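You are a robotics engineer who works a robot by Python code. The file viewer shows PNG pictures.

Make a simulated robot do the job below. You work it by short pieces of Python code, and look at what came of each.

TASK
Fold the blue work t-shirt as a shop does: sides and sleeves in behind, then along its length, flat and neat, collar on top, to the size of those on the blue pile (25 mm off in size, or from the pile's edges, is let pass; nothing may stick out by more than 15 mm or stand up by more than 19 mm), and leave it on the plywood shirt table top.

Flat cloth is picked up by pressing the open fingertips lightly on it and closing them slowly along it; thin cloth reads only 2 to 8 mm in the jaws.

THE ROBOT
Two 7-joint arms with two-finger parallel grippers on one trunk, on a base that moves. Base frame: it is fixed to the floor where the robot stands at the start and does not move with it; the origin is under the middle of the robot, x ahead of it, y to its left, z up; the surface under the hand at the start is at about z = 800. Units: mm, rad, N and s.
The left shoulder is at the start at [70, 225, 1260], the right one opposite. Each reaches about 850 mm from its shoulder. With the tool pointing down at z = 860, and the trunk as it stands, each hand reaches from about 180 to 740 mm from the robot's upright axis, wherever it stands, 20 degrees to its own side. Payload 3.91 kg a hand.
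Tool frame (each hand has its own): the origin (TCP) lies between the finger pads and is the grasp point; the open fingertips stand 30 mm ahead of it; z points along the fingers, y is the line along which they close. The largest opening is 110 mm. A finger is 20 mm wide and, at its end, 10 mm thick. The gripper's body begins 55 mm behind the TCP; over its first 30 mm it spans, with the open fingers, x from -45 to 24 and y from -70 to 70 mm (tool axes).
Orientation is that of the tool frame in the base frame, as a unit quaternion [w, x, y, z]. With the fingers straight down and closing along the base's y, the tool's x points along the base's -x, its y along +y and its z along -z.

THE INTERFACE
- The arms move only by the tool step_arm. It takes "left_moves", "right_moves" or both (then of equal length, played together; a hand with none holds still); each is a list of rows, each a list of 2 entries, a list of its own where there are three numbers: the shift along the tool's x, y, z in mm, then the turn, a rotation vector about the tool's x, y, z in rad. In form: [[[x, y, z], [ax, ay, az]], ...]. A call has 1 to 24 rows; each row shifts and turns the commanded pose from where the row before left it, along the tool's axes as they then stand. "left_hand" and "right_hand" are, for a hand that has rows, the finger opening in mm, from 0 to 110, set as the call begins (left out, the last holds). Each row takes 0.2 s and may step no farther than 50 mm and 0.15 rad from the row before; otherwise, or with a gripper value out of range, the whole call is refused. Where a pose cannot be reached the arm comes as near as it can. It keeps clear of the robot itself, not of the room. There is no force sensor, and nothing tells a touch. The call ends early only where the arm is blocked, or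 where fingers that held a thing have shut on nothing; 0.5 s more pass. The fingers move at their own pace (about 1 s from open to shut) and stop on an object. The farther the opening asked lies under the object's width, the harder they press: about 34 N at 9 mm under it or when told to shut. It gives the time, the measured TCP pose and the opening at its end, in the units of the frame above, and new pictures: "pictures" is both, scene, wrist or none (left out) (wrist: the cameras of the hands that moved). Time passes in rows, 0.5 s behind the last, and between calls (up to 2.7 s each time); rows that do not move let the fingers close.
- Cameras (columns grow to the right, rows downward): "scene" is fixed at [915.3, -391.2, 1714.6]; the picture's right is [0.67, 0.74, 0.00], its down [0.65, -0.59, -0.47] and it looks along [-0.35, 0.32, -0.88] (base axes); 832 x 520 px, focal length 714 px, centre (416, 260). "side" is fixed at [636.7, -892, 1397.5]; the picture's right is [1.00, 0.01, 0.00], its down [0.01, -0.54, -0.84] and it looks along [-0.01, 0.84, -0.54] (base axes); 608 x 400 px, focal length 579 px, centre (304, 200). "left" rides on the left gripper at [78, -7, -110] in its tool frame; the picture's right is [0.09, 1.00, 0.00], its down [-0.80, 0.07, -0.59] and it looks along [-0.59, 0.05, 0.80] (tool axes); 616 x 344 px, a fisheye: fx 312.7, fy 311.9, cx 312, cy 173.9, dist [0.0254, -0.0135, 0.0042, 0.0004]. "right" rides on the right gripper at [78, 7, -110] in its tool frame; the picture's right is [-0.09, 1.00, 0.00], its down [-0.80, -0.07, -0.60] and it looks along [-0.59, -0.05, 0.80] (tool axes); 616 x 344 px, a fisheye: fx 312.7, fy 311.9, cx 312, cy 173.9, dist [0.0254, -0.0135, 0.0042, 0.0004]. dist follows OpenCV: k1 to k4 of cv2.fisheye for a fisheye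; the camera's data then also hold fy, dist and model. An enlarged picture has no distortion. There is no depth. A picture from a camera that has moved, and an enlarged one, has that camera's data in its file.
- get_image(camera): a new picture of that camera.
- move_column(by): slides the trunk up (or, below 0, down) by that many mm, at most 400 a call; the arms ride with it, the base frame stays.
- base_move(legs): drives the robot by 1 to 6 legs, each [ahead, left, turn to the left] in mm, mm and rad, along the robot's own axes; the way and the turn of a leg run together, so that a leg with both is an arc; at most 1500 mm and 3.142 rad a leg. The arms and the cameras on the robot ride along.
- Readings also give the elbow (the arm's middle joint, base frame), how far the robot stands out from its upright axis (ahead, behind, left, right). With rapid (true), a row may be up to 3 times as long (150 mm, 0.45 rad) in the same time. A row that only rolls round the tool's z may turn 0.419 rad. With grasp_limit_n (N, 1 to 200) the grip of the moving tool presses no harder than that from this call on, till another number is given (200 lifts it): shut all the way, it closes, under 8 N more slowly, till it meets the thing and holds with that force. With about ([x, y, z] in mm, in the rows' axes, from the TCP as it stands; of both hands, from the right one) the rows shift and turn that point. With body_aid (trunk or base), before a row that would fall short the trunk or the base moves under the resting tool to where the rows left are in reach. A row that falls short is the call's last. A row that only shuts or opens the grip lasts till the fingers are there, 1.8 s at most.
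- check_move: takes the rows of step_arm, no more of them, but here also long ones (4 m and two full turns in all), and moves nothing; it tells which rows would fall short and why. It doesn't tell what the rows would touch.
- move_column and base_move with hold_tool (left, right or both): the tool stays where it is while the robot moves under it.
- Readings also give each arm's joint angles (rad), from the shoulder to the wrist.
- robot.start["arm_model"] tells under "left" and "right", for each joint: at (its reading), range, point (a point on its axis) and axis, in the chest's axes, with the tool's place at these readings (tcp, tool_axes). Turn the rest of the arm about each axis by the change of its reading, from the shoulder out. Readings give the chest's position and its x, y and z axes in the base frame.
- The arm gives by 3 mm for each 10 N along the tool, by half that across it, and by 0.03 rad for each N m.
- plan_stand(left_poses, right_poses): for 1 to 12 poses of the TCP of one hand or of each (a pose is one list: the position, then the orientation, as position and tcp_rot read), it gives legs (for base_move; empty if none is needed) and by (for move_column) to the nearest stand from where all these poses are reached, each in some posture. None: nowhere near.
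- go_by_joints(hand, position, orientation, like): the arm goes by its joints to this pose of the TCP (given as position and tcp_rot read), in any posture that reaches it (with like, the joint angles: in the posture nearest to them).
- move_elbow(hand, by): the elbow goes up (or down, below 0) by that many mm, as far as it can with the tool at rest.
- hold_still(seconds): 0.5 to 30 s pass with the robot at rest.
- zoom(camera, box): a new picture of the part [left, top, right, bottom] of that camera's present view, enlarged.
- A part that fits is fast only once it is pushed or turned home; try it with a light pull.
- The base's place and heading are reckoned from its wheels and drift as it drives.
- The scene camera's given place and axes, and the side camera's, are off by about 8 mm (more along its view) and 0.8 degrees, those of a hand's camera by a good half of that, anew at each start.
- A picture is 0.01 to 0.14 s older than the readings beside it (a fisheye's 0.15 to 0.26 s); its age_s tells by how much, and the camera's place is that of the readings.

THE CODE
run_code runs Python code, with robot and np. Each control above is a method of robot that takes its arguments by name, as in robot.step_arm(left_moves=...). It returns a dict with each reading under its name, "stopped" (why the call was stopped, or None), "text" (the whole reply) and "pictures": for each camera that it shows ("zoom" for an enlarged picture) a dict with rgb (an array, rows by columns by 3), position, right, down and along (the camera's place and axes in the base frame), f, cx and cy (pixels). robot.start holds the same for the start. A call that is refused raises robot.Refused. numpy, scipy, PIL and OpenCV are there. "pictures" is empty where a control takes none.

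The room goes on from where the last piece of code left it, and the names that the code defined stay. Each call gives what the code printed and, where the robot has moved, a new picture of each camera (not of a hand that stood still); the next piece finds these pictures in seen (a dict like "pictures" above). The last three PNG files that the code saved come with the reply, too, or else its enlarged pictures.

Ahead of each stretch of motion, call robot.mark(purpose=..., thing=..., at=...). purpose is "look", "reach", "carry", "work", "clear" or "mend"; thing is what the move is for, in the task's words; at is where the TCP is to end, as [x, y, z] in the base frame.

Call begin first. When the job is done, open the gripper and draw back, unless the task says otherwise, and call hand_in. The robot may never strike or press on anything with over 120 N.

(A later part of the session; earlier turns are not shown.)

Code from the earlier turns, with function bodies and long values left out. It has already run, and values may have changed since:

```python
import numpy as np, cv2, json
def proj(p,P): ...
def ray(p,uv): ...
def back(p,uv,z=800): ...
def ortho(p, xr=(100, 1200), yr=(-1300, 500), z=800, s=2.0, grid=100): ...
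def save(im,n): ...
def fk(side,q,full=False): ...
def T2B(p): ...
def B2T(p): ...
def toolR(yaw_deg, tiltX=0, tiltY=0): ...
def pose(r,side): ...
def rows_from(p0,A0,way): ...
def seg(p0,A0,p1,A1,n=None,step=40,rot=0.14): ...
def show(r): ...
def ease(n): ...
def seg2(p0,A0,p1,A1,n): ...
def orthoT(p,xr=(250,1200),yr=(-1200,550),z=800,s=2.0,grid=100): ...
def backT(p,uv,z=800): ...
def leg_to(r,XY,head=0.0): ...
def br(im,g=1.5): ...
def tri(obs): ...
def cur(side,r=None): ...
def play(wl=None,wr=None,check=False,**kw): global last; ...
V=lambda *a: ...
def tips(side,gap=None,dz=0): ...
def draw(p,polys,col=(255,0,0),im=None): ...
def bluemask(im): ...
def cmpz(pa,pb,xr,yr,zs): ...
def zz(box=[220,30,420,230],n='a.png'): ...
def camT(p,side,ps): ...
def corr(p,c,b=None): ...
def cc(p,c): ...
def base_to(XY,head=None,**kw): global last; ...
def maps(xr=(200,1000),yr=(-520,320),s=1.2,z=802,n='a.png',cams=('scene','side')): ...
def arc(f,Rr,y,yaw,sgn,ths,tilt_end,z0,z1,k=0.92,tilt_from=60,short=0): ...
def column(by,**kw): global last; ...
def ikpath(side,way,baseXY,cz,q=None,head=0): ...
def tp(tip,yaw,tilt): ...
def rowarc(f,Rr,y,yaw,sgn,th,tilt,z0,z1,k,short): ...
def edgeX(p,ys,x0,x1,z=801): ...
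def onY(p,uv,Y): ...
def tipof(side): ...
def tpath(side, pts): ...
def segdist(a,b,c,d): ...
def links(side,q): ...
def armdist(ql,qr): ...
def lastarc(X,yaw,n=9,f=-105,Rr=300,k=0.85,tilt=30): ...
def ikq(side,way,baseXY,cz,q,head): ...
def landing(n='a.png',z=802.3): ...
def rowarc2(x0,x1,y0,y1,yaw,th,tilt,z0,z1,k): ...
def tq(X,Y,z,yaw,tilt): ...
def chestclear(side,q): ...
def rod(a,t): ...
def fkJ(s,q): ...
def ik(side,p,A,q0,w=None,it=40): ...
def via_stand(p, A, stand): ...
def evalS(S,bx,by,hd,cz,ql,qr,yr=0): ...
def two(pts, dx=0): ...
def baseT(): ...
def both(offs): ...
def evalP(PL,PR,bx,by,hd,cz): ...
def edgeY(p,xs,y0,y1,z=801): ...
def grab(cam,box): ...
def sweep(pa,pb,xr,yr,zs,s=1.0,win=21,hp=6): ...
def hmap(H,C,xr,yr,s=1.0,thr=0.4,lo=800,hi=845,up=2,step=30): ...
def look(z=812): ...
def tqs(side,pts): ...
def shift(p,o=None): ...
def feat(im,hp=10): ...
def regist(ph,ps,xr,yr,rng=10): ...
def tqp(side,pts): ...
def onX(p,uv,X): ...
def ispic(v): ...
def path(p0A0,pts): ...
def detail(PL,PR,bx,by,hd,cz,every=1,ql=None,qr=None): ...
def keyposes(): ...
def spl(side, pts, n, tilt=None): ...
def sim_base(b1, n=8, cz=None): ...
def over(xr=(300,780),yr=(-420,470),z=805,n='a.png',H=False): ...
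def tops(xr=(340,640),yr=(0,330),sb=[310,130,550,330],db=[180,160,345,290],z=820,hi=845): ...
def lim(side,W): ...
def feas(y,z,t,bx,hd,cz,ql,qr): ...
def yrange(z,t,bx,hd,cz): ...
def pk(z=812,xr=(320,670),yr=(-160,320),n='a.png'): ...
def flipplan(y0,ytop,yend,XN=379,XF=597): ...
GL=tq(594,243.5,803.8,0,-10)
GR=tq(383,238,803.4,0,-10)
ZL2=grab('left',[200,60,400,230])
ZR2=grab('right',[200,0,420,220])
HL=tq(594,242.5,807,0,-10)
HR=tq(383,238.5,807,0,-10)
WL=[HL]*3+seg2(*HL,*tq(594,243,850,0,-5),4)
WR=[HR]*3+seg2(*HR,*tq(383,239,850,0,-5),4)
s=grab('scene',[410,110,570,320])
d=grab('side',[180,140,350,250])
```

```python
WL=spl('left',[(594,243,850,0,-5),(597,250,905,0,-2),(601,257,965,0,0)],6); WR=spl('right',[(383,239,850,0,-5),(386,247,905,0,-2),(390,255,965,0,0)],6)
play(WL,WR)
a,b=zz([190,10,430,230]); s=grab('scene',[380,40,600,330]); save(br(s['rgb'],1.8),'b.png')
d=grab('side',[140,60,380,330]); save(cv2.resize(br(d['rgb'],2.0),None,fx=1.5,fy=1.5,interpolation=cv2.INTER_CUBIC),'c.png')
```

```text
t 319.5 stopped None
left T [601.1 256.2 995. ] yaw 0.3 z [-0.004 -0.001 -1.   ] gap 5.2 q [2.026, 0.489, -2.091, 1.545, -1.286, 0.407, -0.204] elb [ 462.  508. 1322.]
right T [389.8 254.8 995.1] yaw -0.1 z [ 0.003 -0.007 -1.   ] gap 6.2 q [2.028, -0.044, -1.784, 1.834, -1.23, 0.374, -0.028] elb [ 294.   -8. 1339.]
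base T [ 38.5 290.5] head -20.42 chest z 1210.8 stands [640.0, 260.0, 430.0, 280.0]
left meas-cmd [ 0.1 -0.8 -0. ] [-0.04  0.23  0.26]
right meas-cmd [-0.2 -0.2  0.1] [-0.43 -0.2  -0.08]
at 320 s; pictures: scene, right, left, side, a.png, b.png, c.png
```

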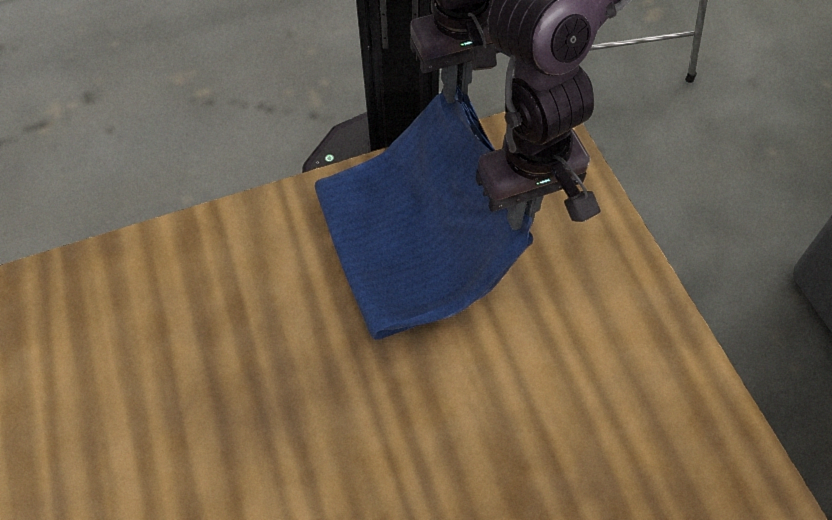

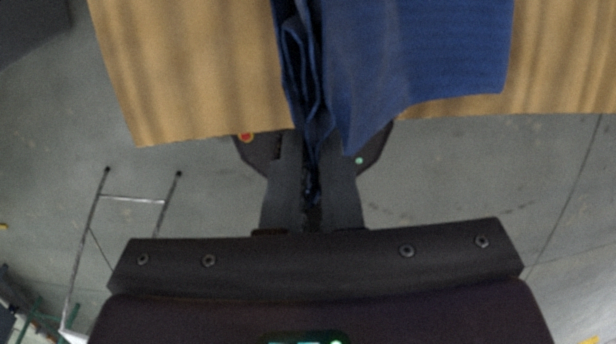

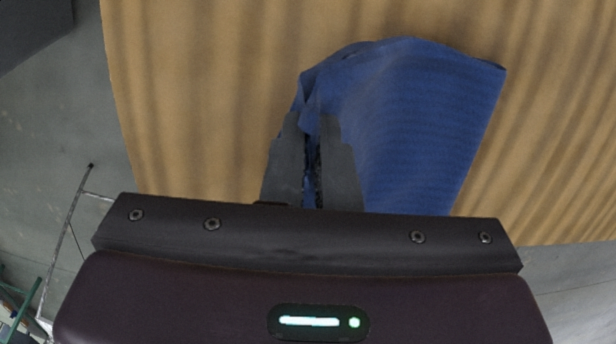

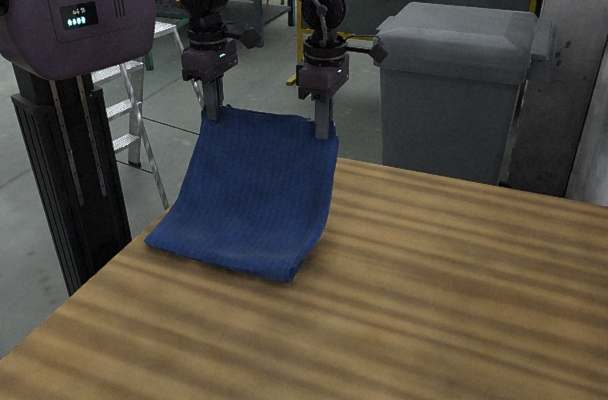

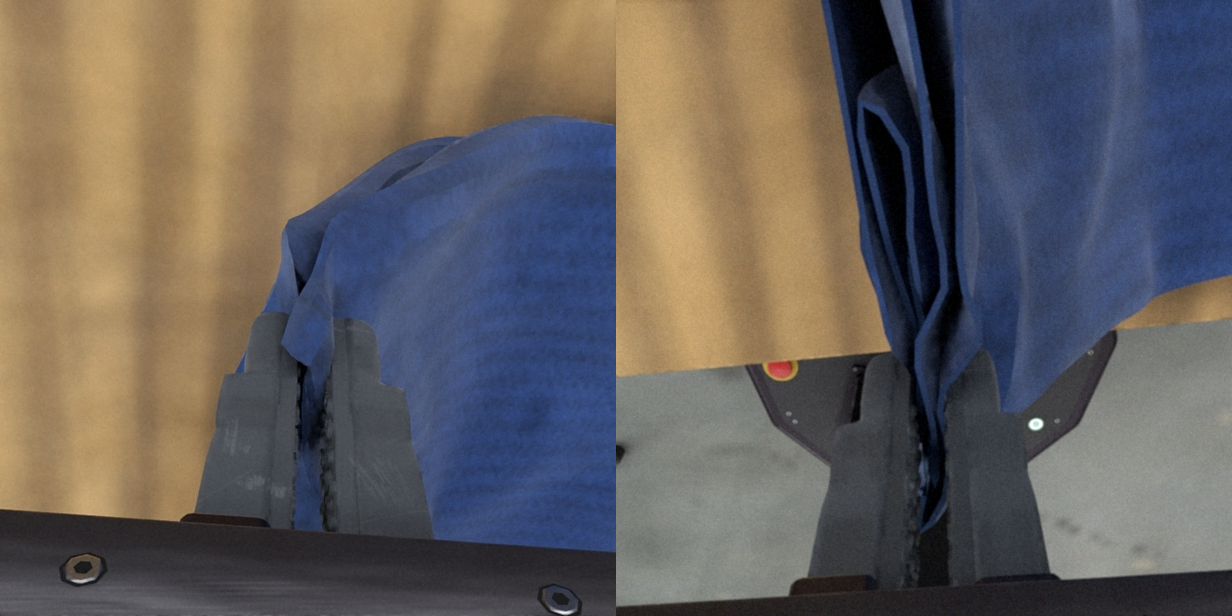

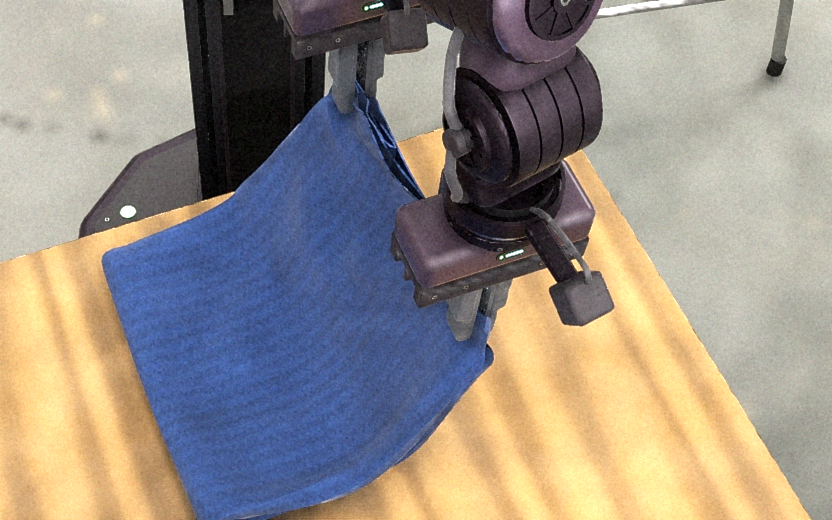

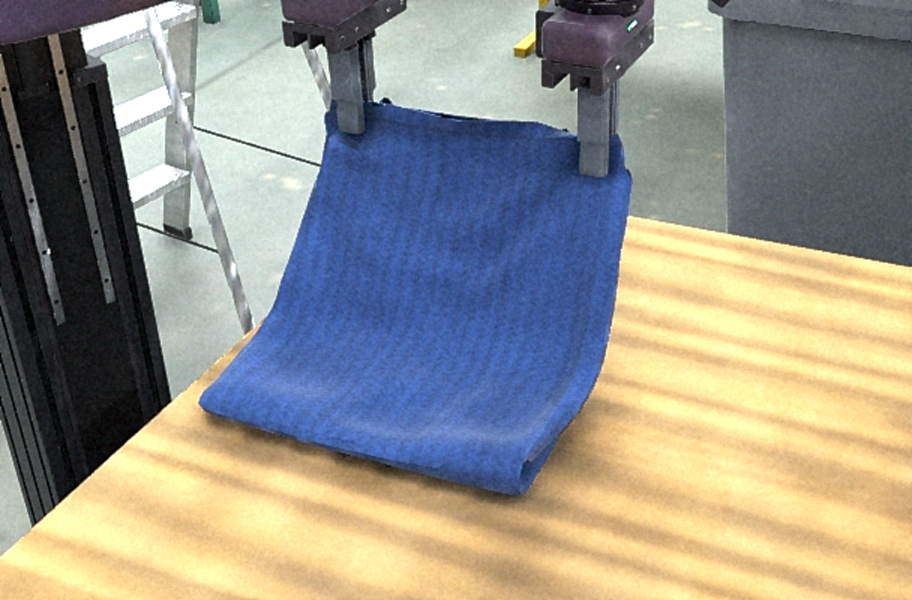

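```python
WL=spl('left',[(601,257,965,0,0),(605,264,1040,0,0),(608,268,1115,0,0)],8); WR=spl('right',[(390,255,965,0,0),(394,264,1040,0,0),(397,268,1115,0,0)],8)
play(WL,WR,check=True)
play(WL,WR)
s=grab('scene',[380,0,640,330]); save(br(s['rgb'],1.8),'b.png')
d=grab('side',[140,0,400,280]); save(cv2.resize(br(d['rgb'],2.0),None,fx=1.5,fy=1.5,interpolation=cv2.INTER_CUBIC),'c.png')
a,b=zz([190,0,430,230])
```

```text
every row is in reach
t 321.7 stopped None
left T [ 608.   267.7 1145.4] yaw 0.3 z [-0.006  0.001 -1.   ] gap 5.2 q [2.433, 0.346, -2.321, 1.443, -1.323, 0.836, -0.325] elb [ 400.  491. 1420.]
right T [ 396.8  268.6 1144.5] yaw -0.1 z [-0.004 -0.003 -1.   ] gap 6.2 q [2.447, -0.047, -1.737, 1.695, -1.218, 0.838, -0.101] elb [ 223.   18. 1438.]
base T [ 38.5 290.5] head -20.42 chest z 1210.7 stands [640.0, 260.0, 390.0, 280.0]
left meas-cmd [-0.  -0.3  0.4] [0.05 0.36 0.26]
right meas-cmd [-0.2  0.6 -0.5] [-0.15  0.2  -0.08]
at 323 s; pictures: scene, right, left, side, b.png, c.png, a.png
```

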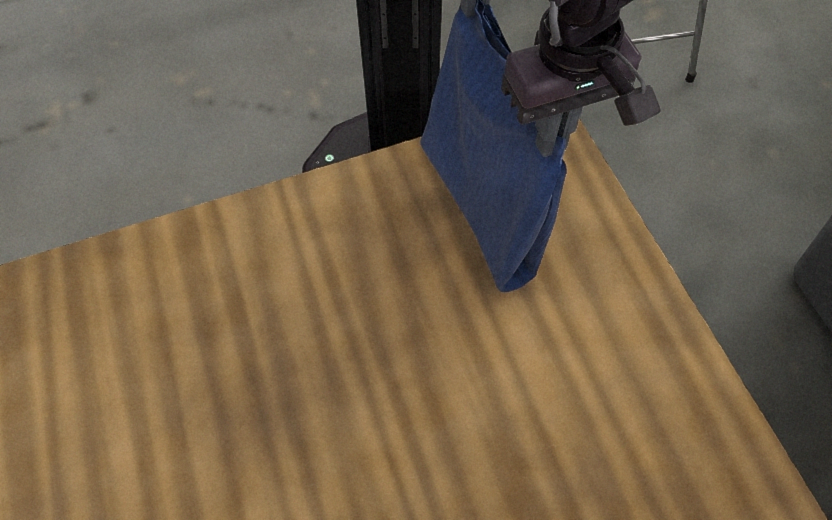

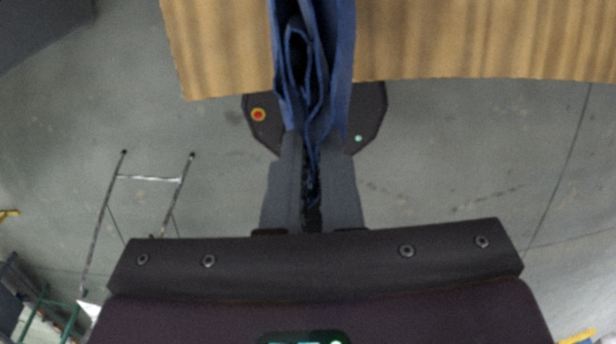

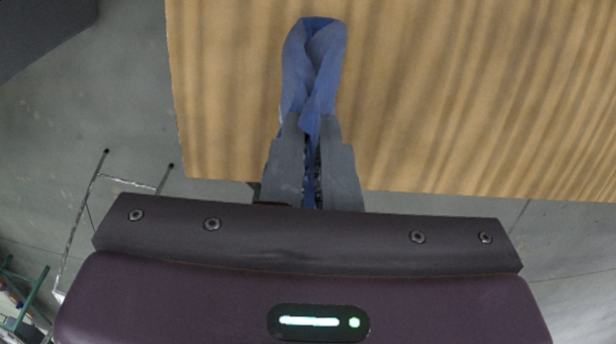

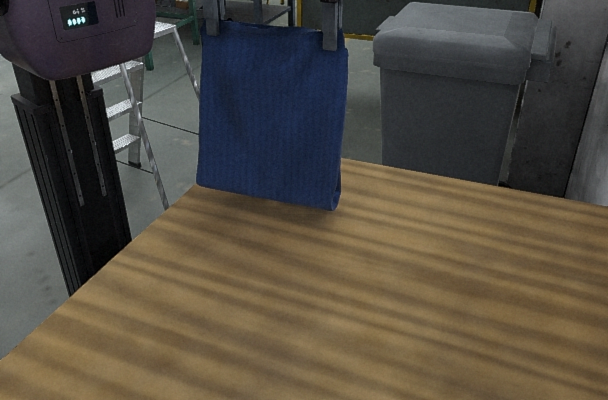

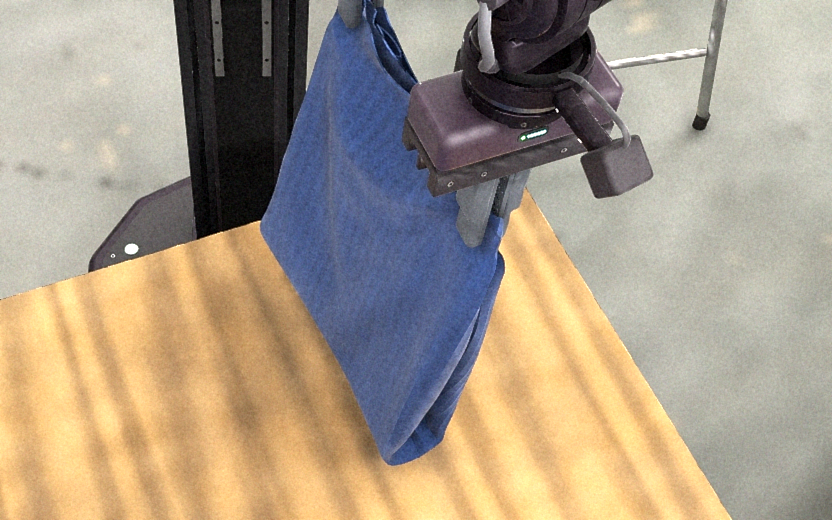

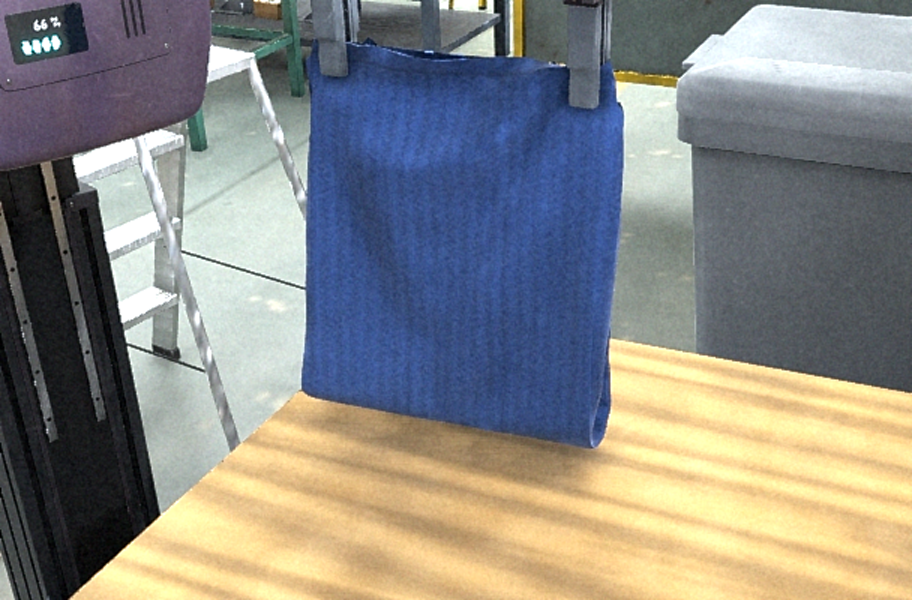

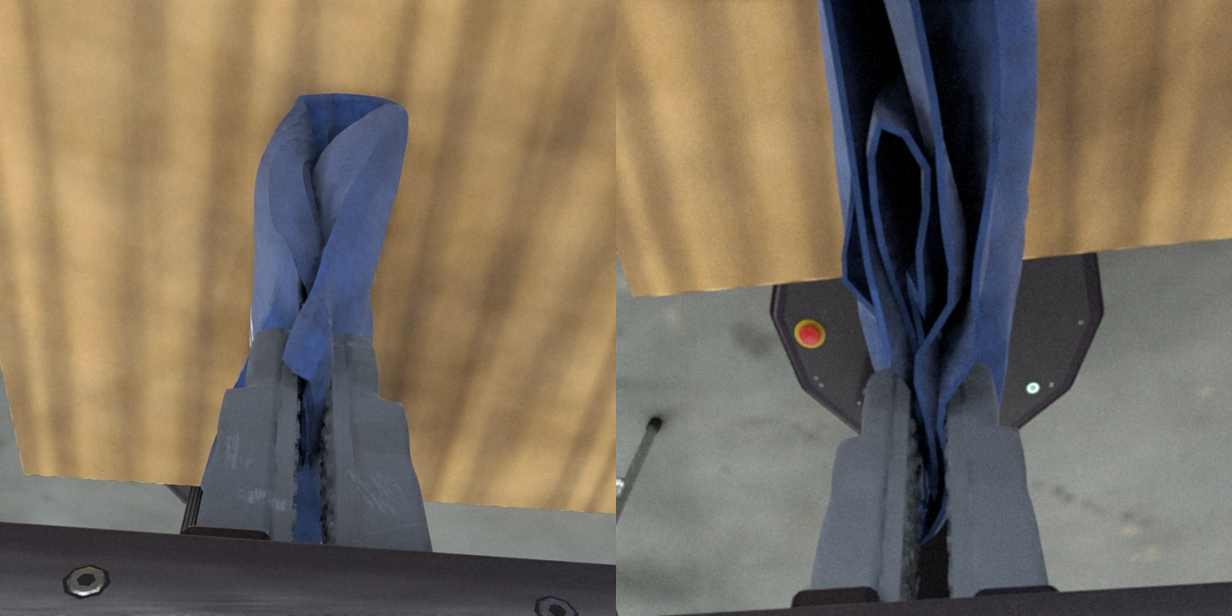

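```python
ps=cc(seen['scene'],'scene'); pd=cc(seen['side'],'side')
print(tri([(ps,np.array([502.,292])),(pd,np.array([333.,209.5]))]), tri([(ps,np.array([422.,146])),(pd,np.array([197.,184]))]))
def laypath(pts,n,xl=608,xr=397):
    return spl('left',[(xl,y,z,0,t) for y,z,t in pts],n),spl('right',[(xr,y,z,0,t) for y,z,t in pts],n)
WL,WR=laypath([(268,1115,0),(235,1098,0),(195,1078,0),(140,1040,0),(80,985,0)],14)
print(lim('left',WL),evalP(WL,WR,*baseT(),-20.42,1211)); play(WL,WR,check=True)
```

```text
(array([633.7, 224.7, 833.4]), array([0.5, 0.5])) (array([364.5, 210.5, 837. ]), array([1.2, 1.2]))
(14, np.float64(20.5), np.float64(0.0)) (0, 0, 126, 169)
every row is in reach
at 324 s; pictures: scene, side
```

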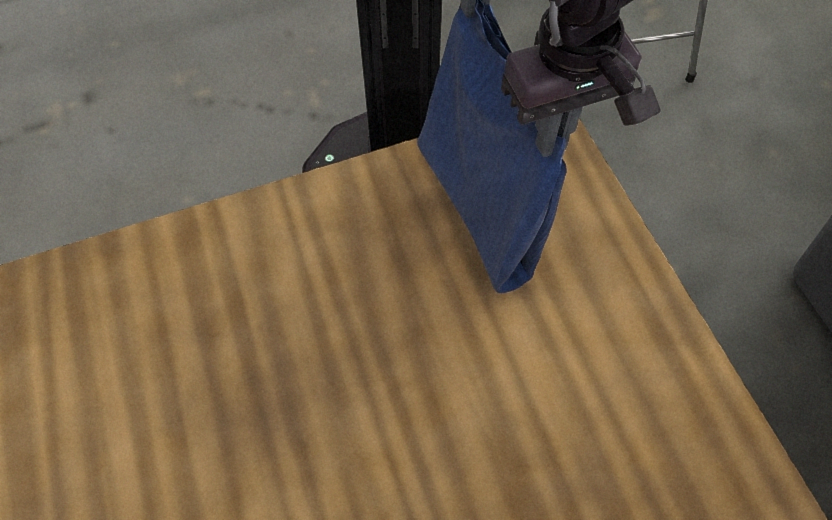

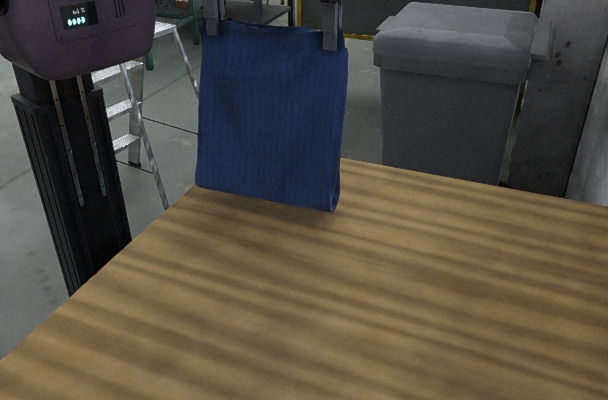

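```python
WL,WR=laypath([(268,1115,0),(250,1088,0),(205,1074,0),(150,1055,0),(78,1003,0)],14)
print(lim('left',WL),evalP(WL,WR,*baseT(),-20.42,1211)); play(WL,WR,check=True)
robot.mark(purpose='work',thing='blue work t-shirt: lay it down, collar on top',at=T2B(tq(608,-90,820,0,0)[0]).tolist())
play(WL,WR)
s=grab('scene',[300,40,600,350]); save(br(s['rgb'],1.8),'b.png')
d=grab('side',[100,40,400,300]); save(cv2.resize(br(d['rgb'],2.0),None,fx=1.5,fy=1.5,interpolation=cv2.INTER_CUBIC),'c.png')
```

```text
(14, np.float64(20.4), np.float64(0.0)) (0, 0, 126, 168)
every row is in reach
t 327.8 stopped None
left T [ 607.9   75.2 1033.2] yaw 0.3 z [ 0.002  0.    -1.   ] gap 5.2 q [2.023, -0.195, -2.323, 0.864, -1.19, 0.867, -0.155] elb [ 411.  315. 1327.]
right T [ 397.    78.6 1032.9] yaw -0.1 z [-0.004 -0.003 -1.   ] gap 6.2 q [2.288, 0.417, -2.063, 2.037, -1.127, 0.501, -0.353] elb [ 198. -120. 1389.]
base T [ 38.5 290.5] head -20.42 chest z 1211.2 stands [700.0, 260.0, 290.0, 400.0]
left meas-cmd [-0.1 -2.8  0.2] [ 0.02 -0.11  0.26]
right meas-cmd [ 0.   0.6 -0.1] [-0.15  0.2  -0.08]
at 328 s; pictures: scene, right, left, side, b.png, c.png
```

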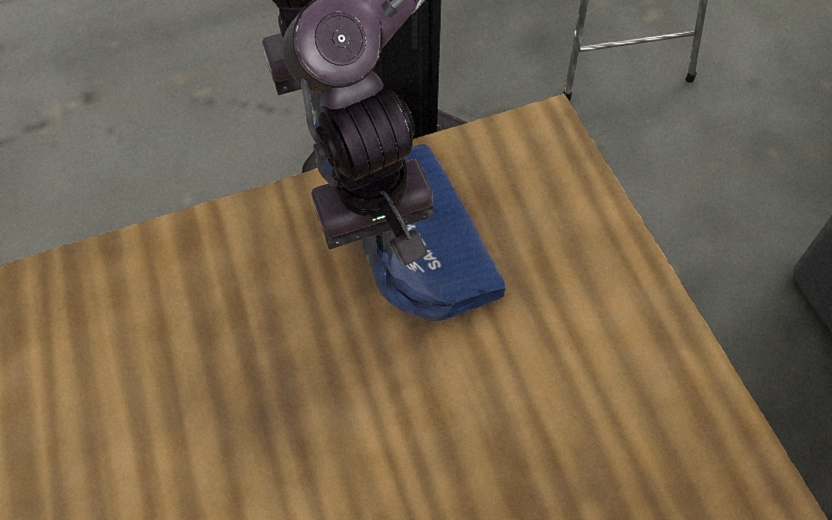

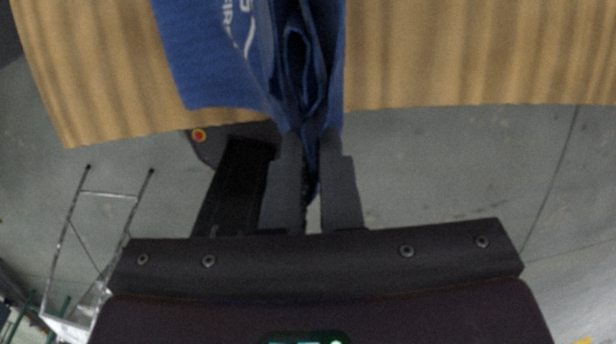

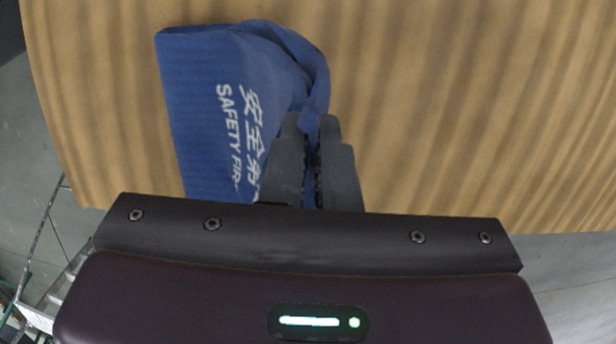

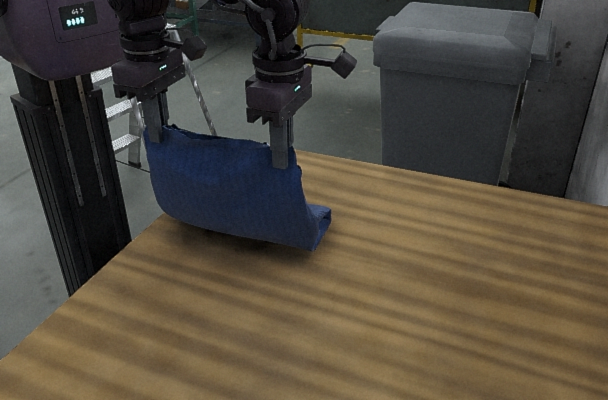

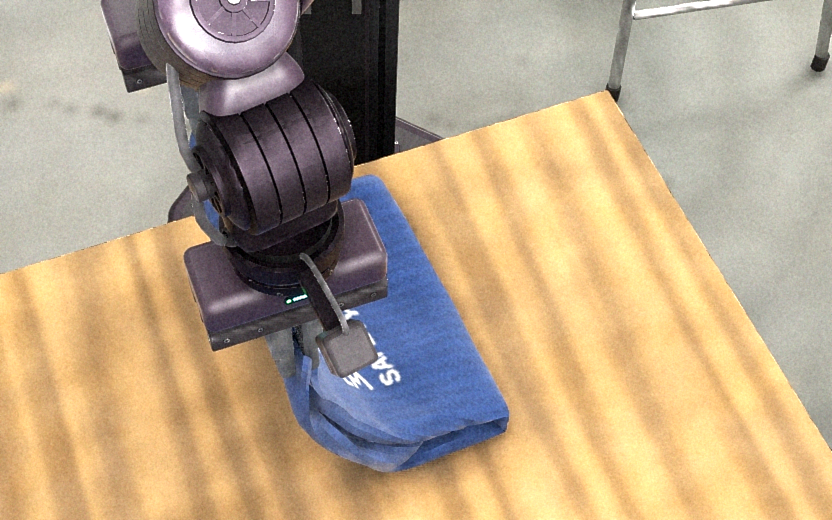

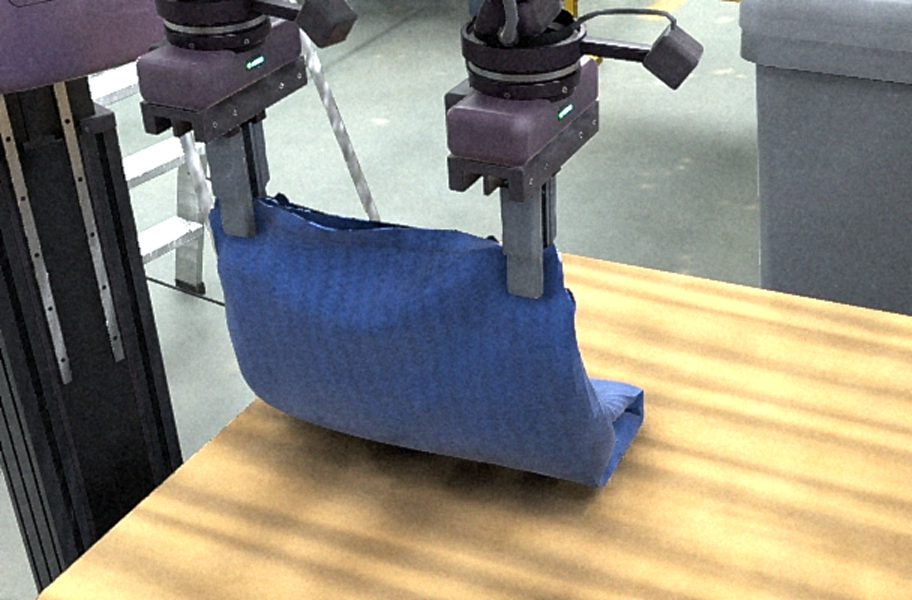

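```python
WL,WR=laypath([(78,1003,0),(25,935,6),(-25,870,16),(-52,835,26),(-58,822,30)],14)
for b in((50,60,-20.4),(60,70,-22),(50,80,-20.4),(70,70,-22),(50,50,-20.4)):
    ql,qr,w=sim_base(b)
    QL,EL=ikq('left',WL+[tq(608,-85,850,0,30)],b[:2],1211,ql,b[2]); QR,ER=ikq('right',WR+[tq(397,-85,850,0,30)],b[:2],1211,qr,b[2])
    print(b,w,max(EL),max(ER),int(min(armdist(x,y) for x,y in zip(QL,QR))),int(min(chestclear('right',x) for x in QR)),qr.round(2),QL[-1].round(2),QR[-1].round(2))
```

```text
(50, 60, -20.4) [0, 0, 126, 152] 43 0 110 156 [ 2.2  -0.19 -1.79  1.72 -1.12  0.56  0.05] [ 1.63 -0.38 -2.55  0.64 -1.45  0.68 -0.33] [ 1.83  0.57 -2.26  1.96 -0.54  0.3  -0.55]
(60, 70, -22) [0, 0, 126, 143] 40 0 110 148 [ 2.21 -0.18 -1.78  1.76 -1.11  0.56  0.05] [ 1.63 -0.38 -2.55  0.66 -1.45  0.69 -0.29] [ 1.83  0.58 -2.27  1.97 -0.54  0.3  -0.57]
(50, 80, -20.4) [0, 0, 126, 159] 57 0 111 164 [ 2.2  -0.13 -1.8   1.77 -1.11  0.55  0.03] [ 1.63 -0.38 -2.55  0.62 -1.45  0.7  -0.34] [ 1.84  0.62 -2.28  1.95 -0.56  0.32 -0.6 ]
(70, 70, -22) [0, 0, 126, 135] 36 0 108 140 [ 2.21 -0.17 -1.76  1.8  -1.11  0.55  0.08] [ 1.64 -0.38 -2.55  0.69 -1.45  0.71 -0.27] [ 1.84  0.6  -2.28  2.01 -0.54  0.29 -0.57]
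(50, 50, -20.4) [0, 0, 126, 148] 38 0 107 153 [ 2.2  -0.22 -1.78  1.69 -1.12  0.57  0.06] [ 1.63 -0.38 -2.55  0.65 -1.45  0.67 -0.32] [ 1.82  0.55 -2.26  1.96 -0.53  0.28 -0.52]
at 328 s; pictures: none, as the robot has not moved
```

```python
base_to((55,55),-22,hold_tool='both')
tl,tr=tipof('left'),tipof('right'); print(tl,tr)
pts=[(25,935,4),(-25,872,11),(-50,840,16),(-58,824,18)]
WL=spl('left',[tuple(tl)+(0,0)]+[(609,y,z,0,t) for y,z,t in pts],14); WR=spl('right',[tuple(tr)+(0,0)]+[(397,y,z,0,t) for y,z,t in pts],14)
print(lim('left',WL),evalP(WL,WR,*baseT(),-22,1211))
play(WL+[tq(609,-80,826,0,18),tq(609,-85,860,0,10)],WR+[tq(397,-80,826,0,18),tq(397,-85,860,0,10)],check=True)
```

```text
leg [ 1.00633e+02 -2.13612e+02 -2.80000e-02]
t 333.2 stopped None
left T [ 605.4   78.3 1032.2] yaw 0.1 z [ 0.002 -0.002 -1.   ] gap 5.2 q [2.321, 0.63, -2.337, 1.766, -1.189, 0.515, -0.183] elb [ 444.  319. 1371.]
right T [ 395.5   80.  1033.4] yaw -0.1 z [ 0.003 -0.004 -1.   ] gap 6.2 q [2.229, -0.232, -1.756, 1.723, -1.115, 0.569, 0.084] elb [ 285. -185. 1383.]
base T [53.7 54.5] head -21.39 chest z 1210.1 stands [600.0, 260.0, 470.0, 290.0]
[ 605.51547742   78.2461988  1002.20011998] [ 395.60465397   79.8781963  1003.40029973]
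(14, np.float64(20.6), np.float64(0.035)) (0, 0, 125, 145)
every row is in reach
at 333 s; pictures: scene, left, side
```

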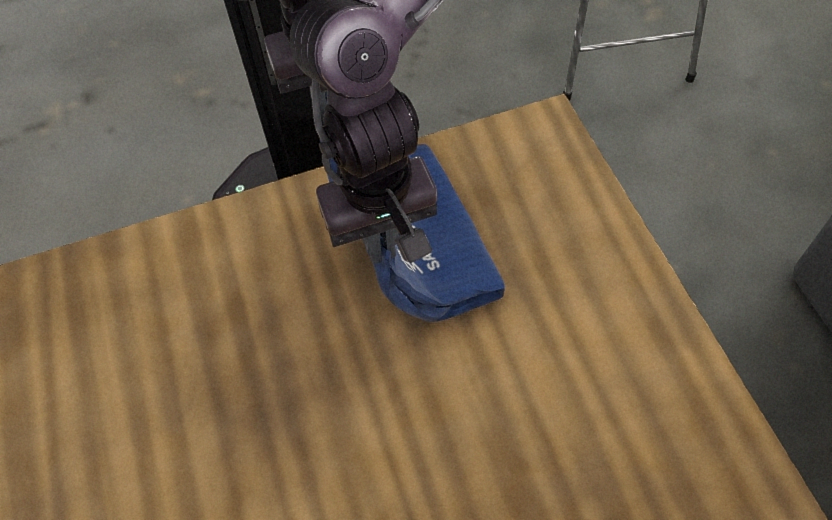

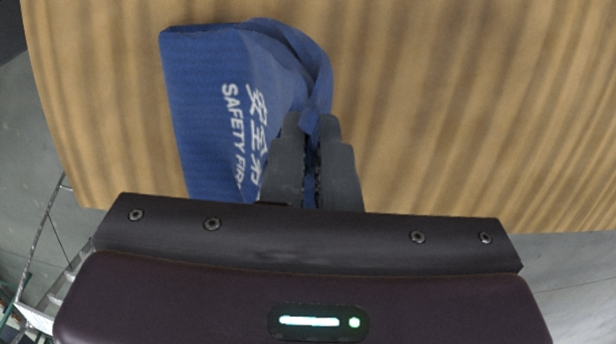

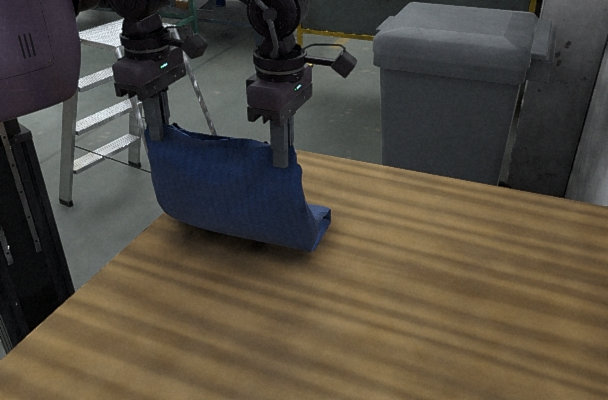

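```python
WL=spl('left',[tuple(tl)+(0,0)]+[(609,y,z,0,t) for y,z,t in pts],14); WR=spl('right',[tuple(tr)+(0,0)]+[(395,y,z,0,t) for y,z,t in pts],14)
play(WL,WR)
def pk(z=812,xr=(330,680),yr=(-160,290),n='a.png'):
    a=grab('scene',[170,110,570,420]); b=grab('side',[70,150,360,380])
    save(np.hstack([br(orthoT(q,xr,yr,z,0.6,25),1.6) for q in (a,b)]),n); return a,b
a,b=pk(); save(cv2.resize(br(b['rgb'],1.8),None,fx=1.5,fy=1.5,interpolation=cv2.INTER_CUBIC),'b.png')
_=zz([150,0,470,230],'c.png')
```

```text
t 337.4 stopped None
left T [609.7 -67.9 852.4] yaw -0.0 z [ 0.003  0.306 -0.952] gap 4.8 q [1.703, -0.141, -2.414, 0.937, -1.251, 0.559, -0.159] elb [ 458.   76. 1234.]
right T [395.5 -68.6 852. ] yaw -0.3 z [ 0.004  0.31  -0.951] gap 6.2 q [1.829, 0.293, -2.229, 1.96, -0.646, 0.124, -0.333] elb [ 278. -354. 1273.]
base T [53.6 54.7] head -21.39 chest z 1209.6 stands [670.0, 260.0, 290.0, 370.0]
left meas-cmd [ 0.7 -0.6 -0.1] [-0.18 -0.15 -0.02]
right meas-cmd [ 0.5 -1.3 -0.5] [ 0.08 -0.18 -0.27]
at 340 s; pictures: scene, right, left, side, a.png, b.png, c.png
```

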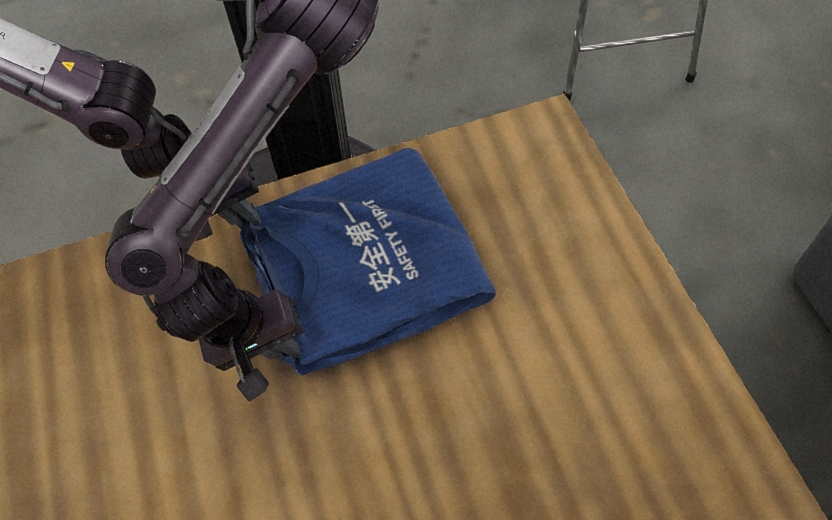

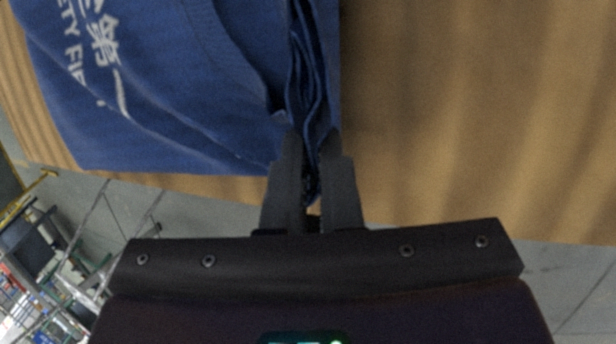

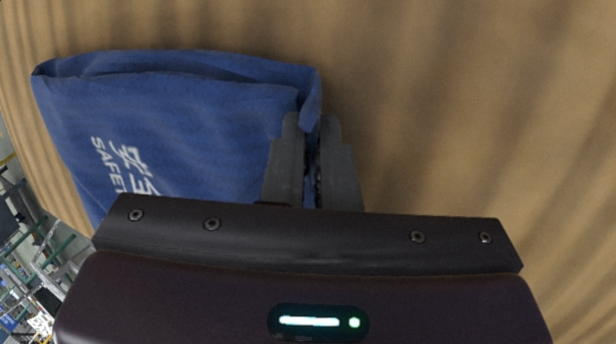

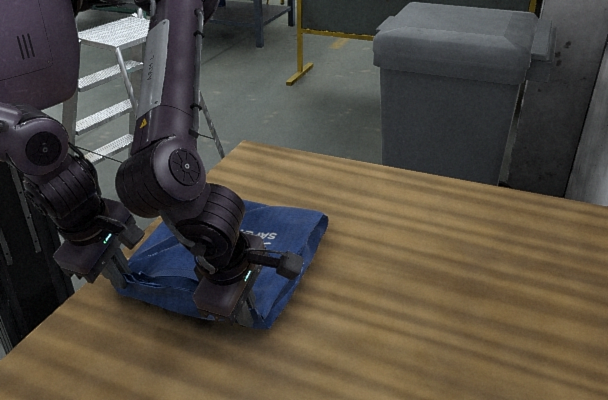

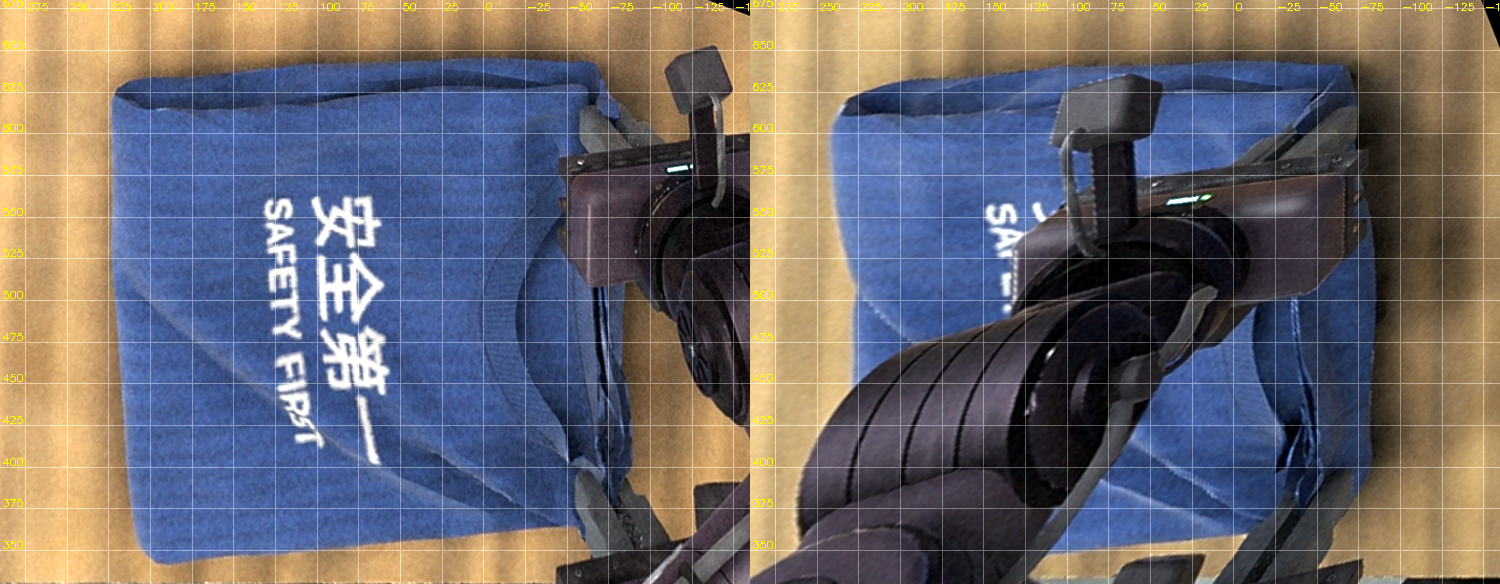

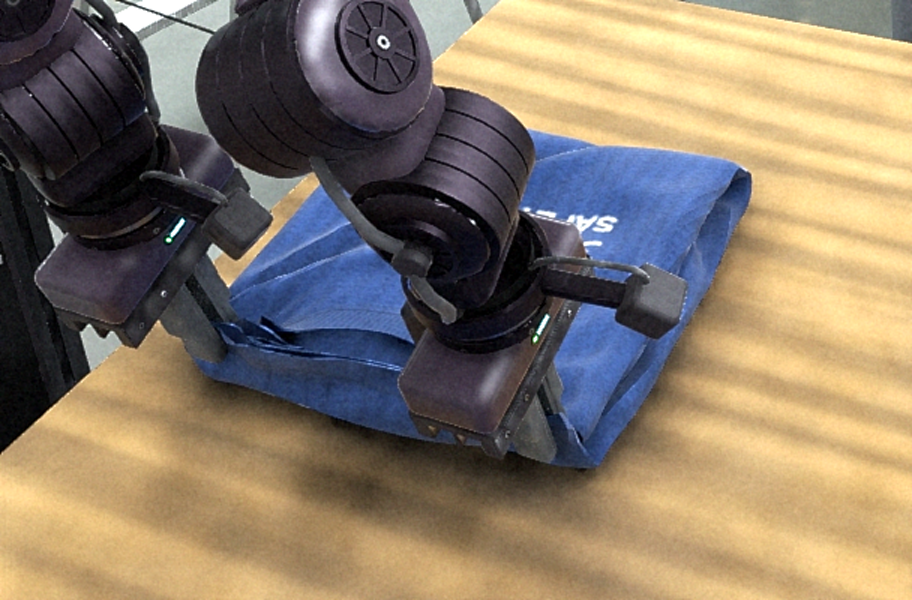

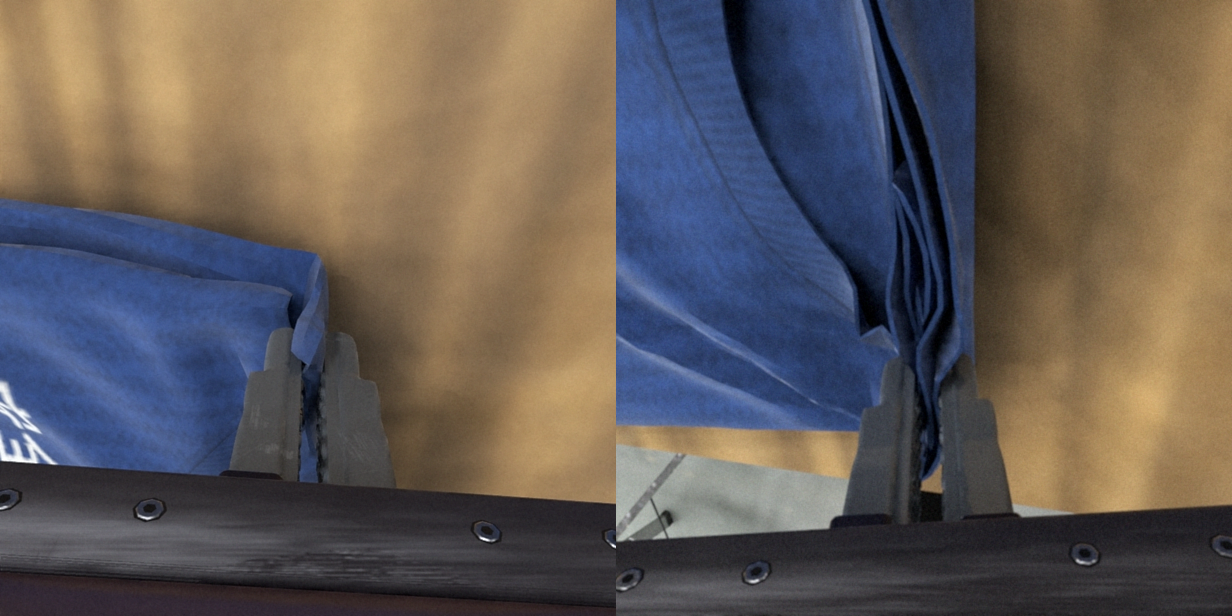

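```python
pts=[(-58,824,18),(-66,823,18),(-76,823,17),(-86,828,14),(-90,848,9),(-86,872,4),(-80,890,0)]
WL=[tq(609,y,z,0,t) for y,z,t in pts]; WR=[tq(395,y,z,0,t) for y,z,t in pts]
print(lim('left',WL)); play(WL,WR,check=True)
robot.mark(purpose='clear',thing='blue work t-shirt',at=T2B(WL[-1][0]).tolist())
play(WL,WR,left_hand=24,right_hand=24)
a,b=pk(); save(cv2.resize(br(b['rgb'],1.8),None,fx=1.5,fy=1.5,interpolation=cv2.INTER_CUBIC),'b.png')
_=zz([100,0,450,230],'c.png')
```

```text
(7, np.float64(25.2), np.float64(0.087))
every row is in reach
t 348.0 stopped None
left T [609.5 -80.  920.1] yaw -0.1 z [ 0.004  0.003 -1.   ] gap 23.8 q [1.888, 0.187, -2.197, 1.321, -1.093, 0.428, -0.054] elb [ 485.  167. 1292.]
right T [394.2 -80.6 920. ] yaw -0.2 z [ 0.001  0.006 -1.   ] gap 24.4 q [2.056, 0.126, -2.115, 2.005, -0.942, 0.246, -0.119] elb [ 282. -301. 1341.]
base T [53.6 54.6] head -21.39 chest z 1209.9 stands [660.0, 260.0, 340.0, 320.0]
left meas-cmd [ 0.5 -0.   0.1] [ 0.15 -0.2  -0.08]
right meas-cmd [-0.8 -0.6 -0. ] [ 0.36 -0.05 -0.21]
at 348 s; pictures: scene, right, left, side, a.png, b.png, c.png
```

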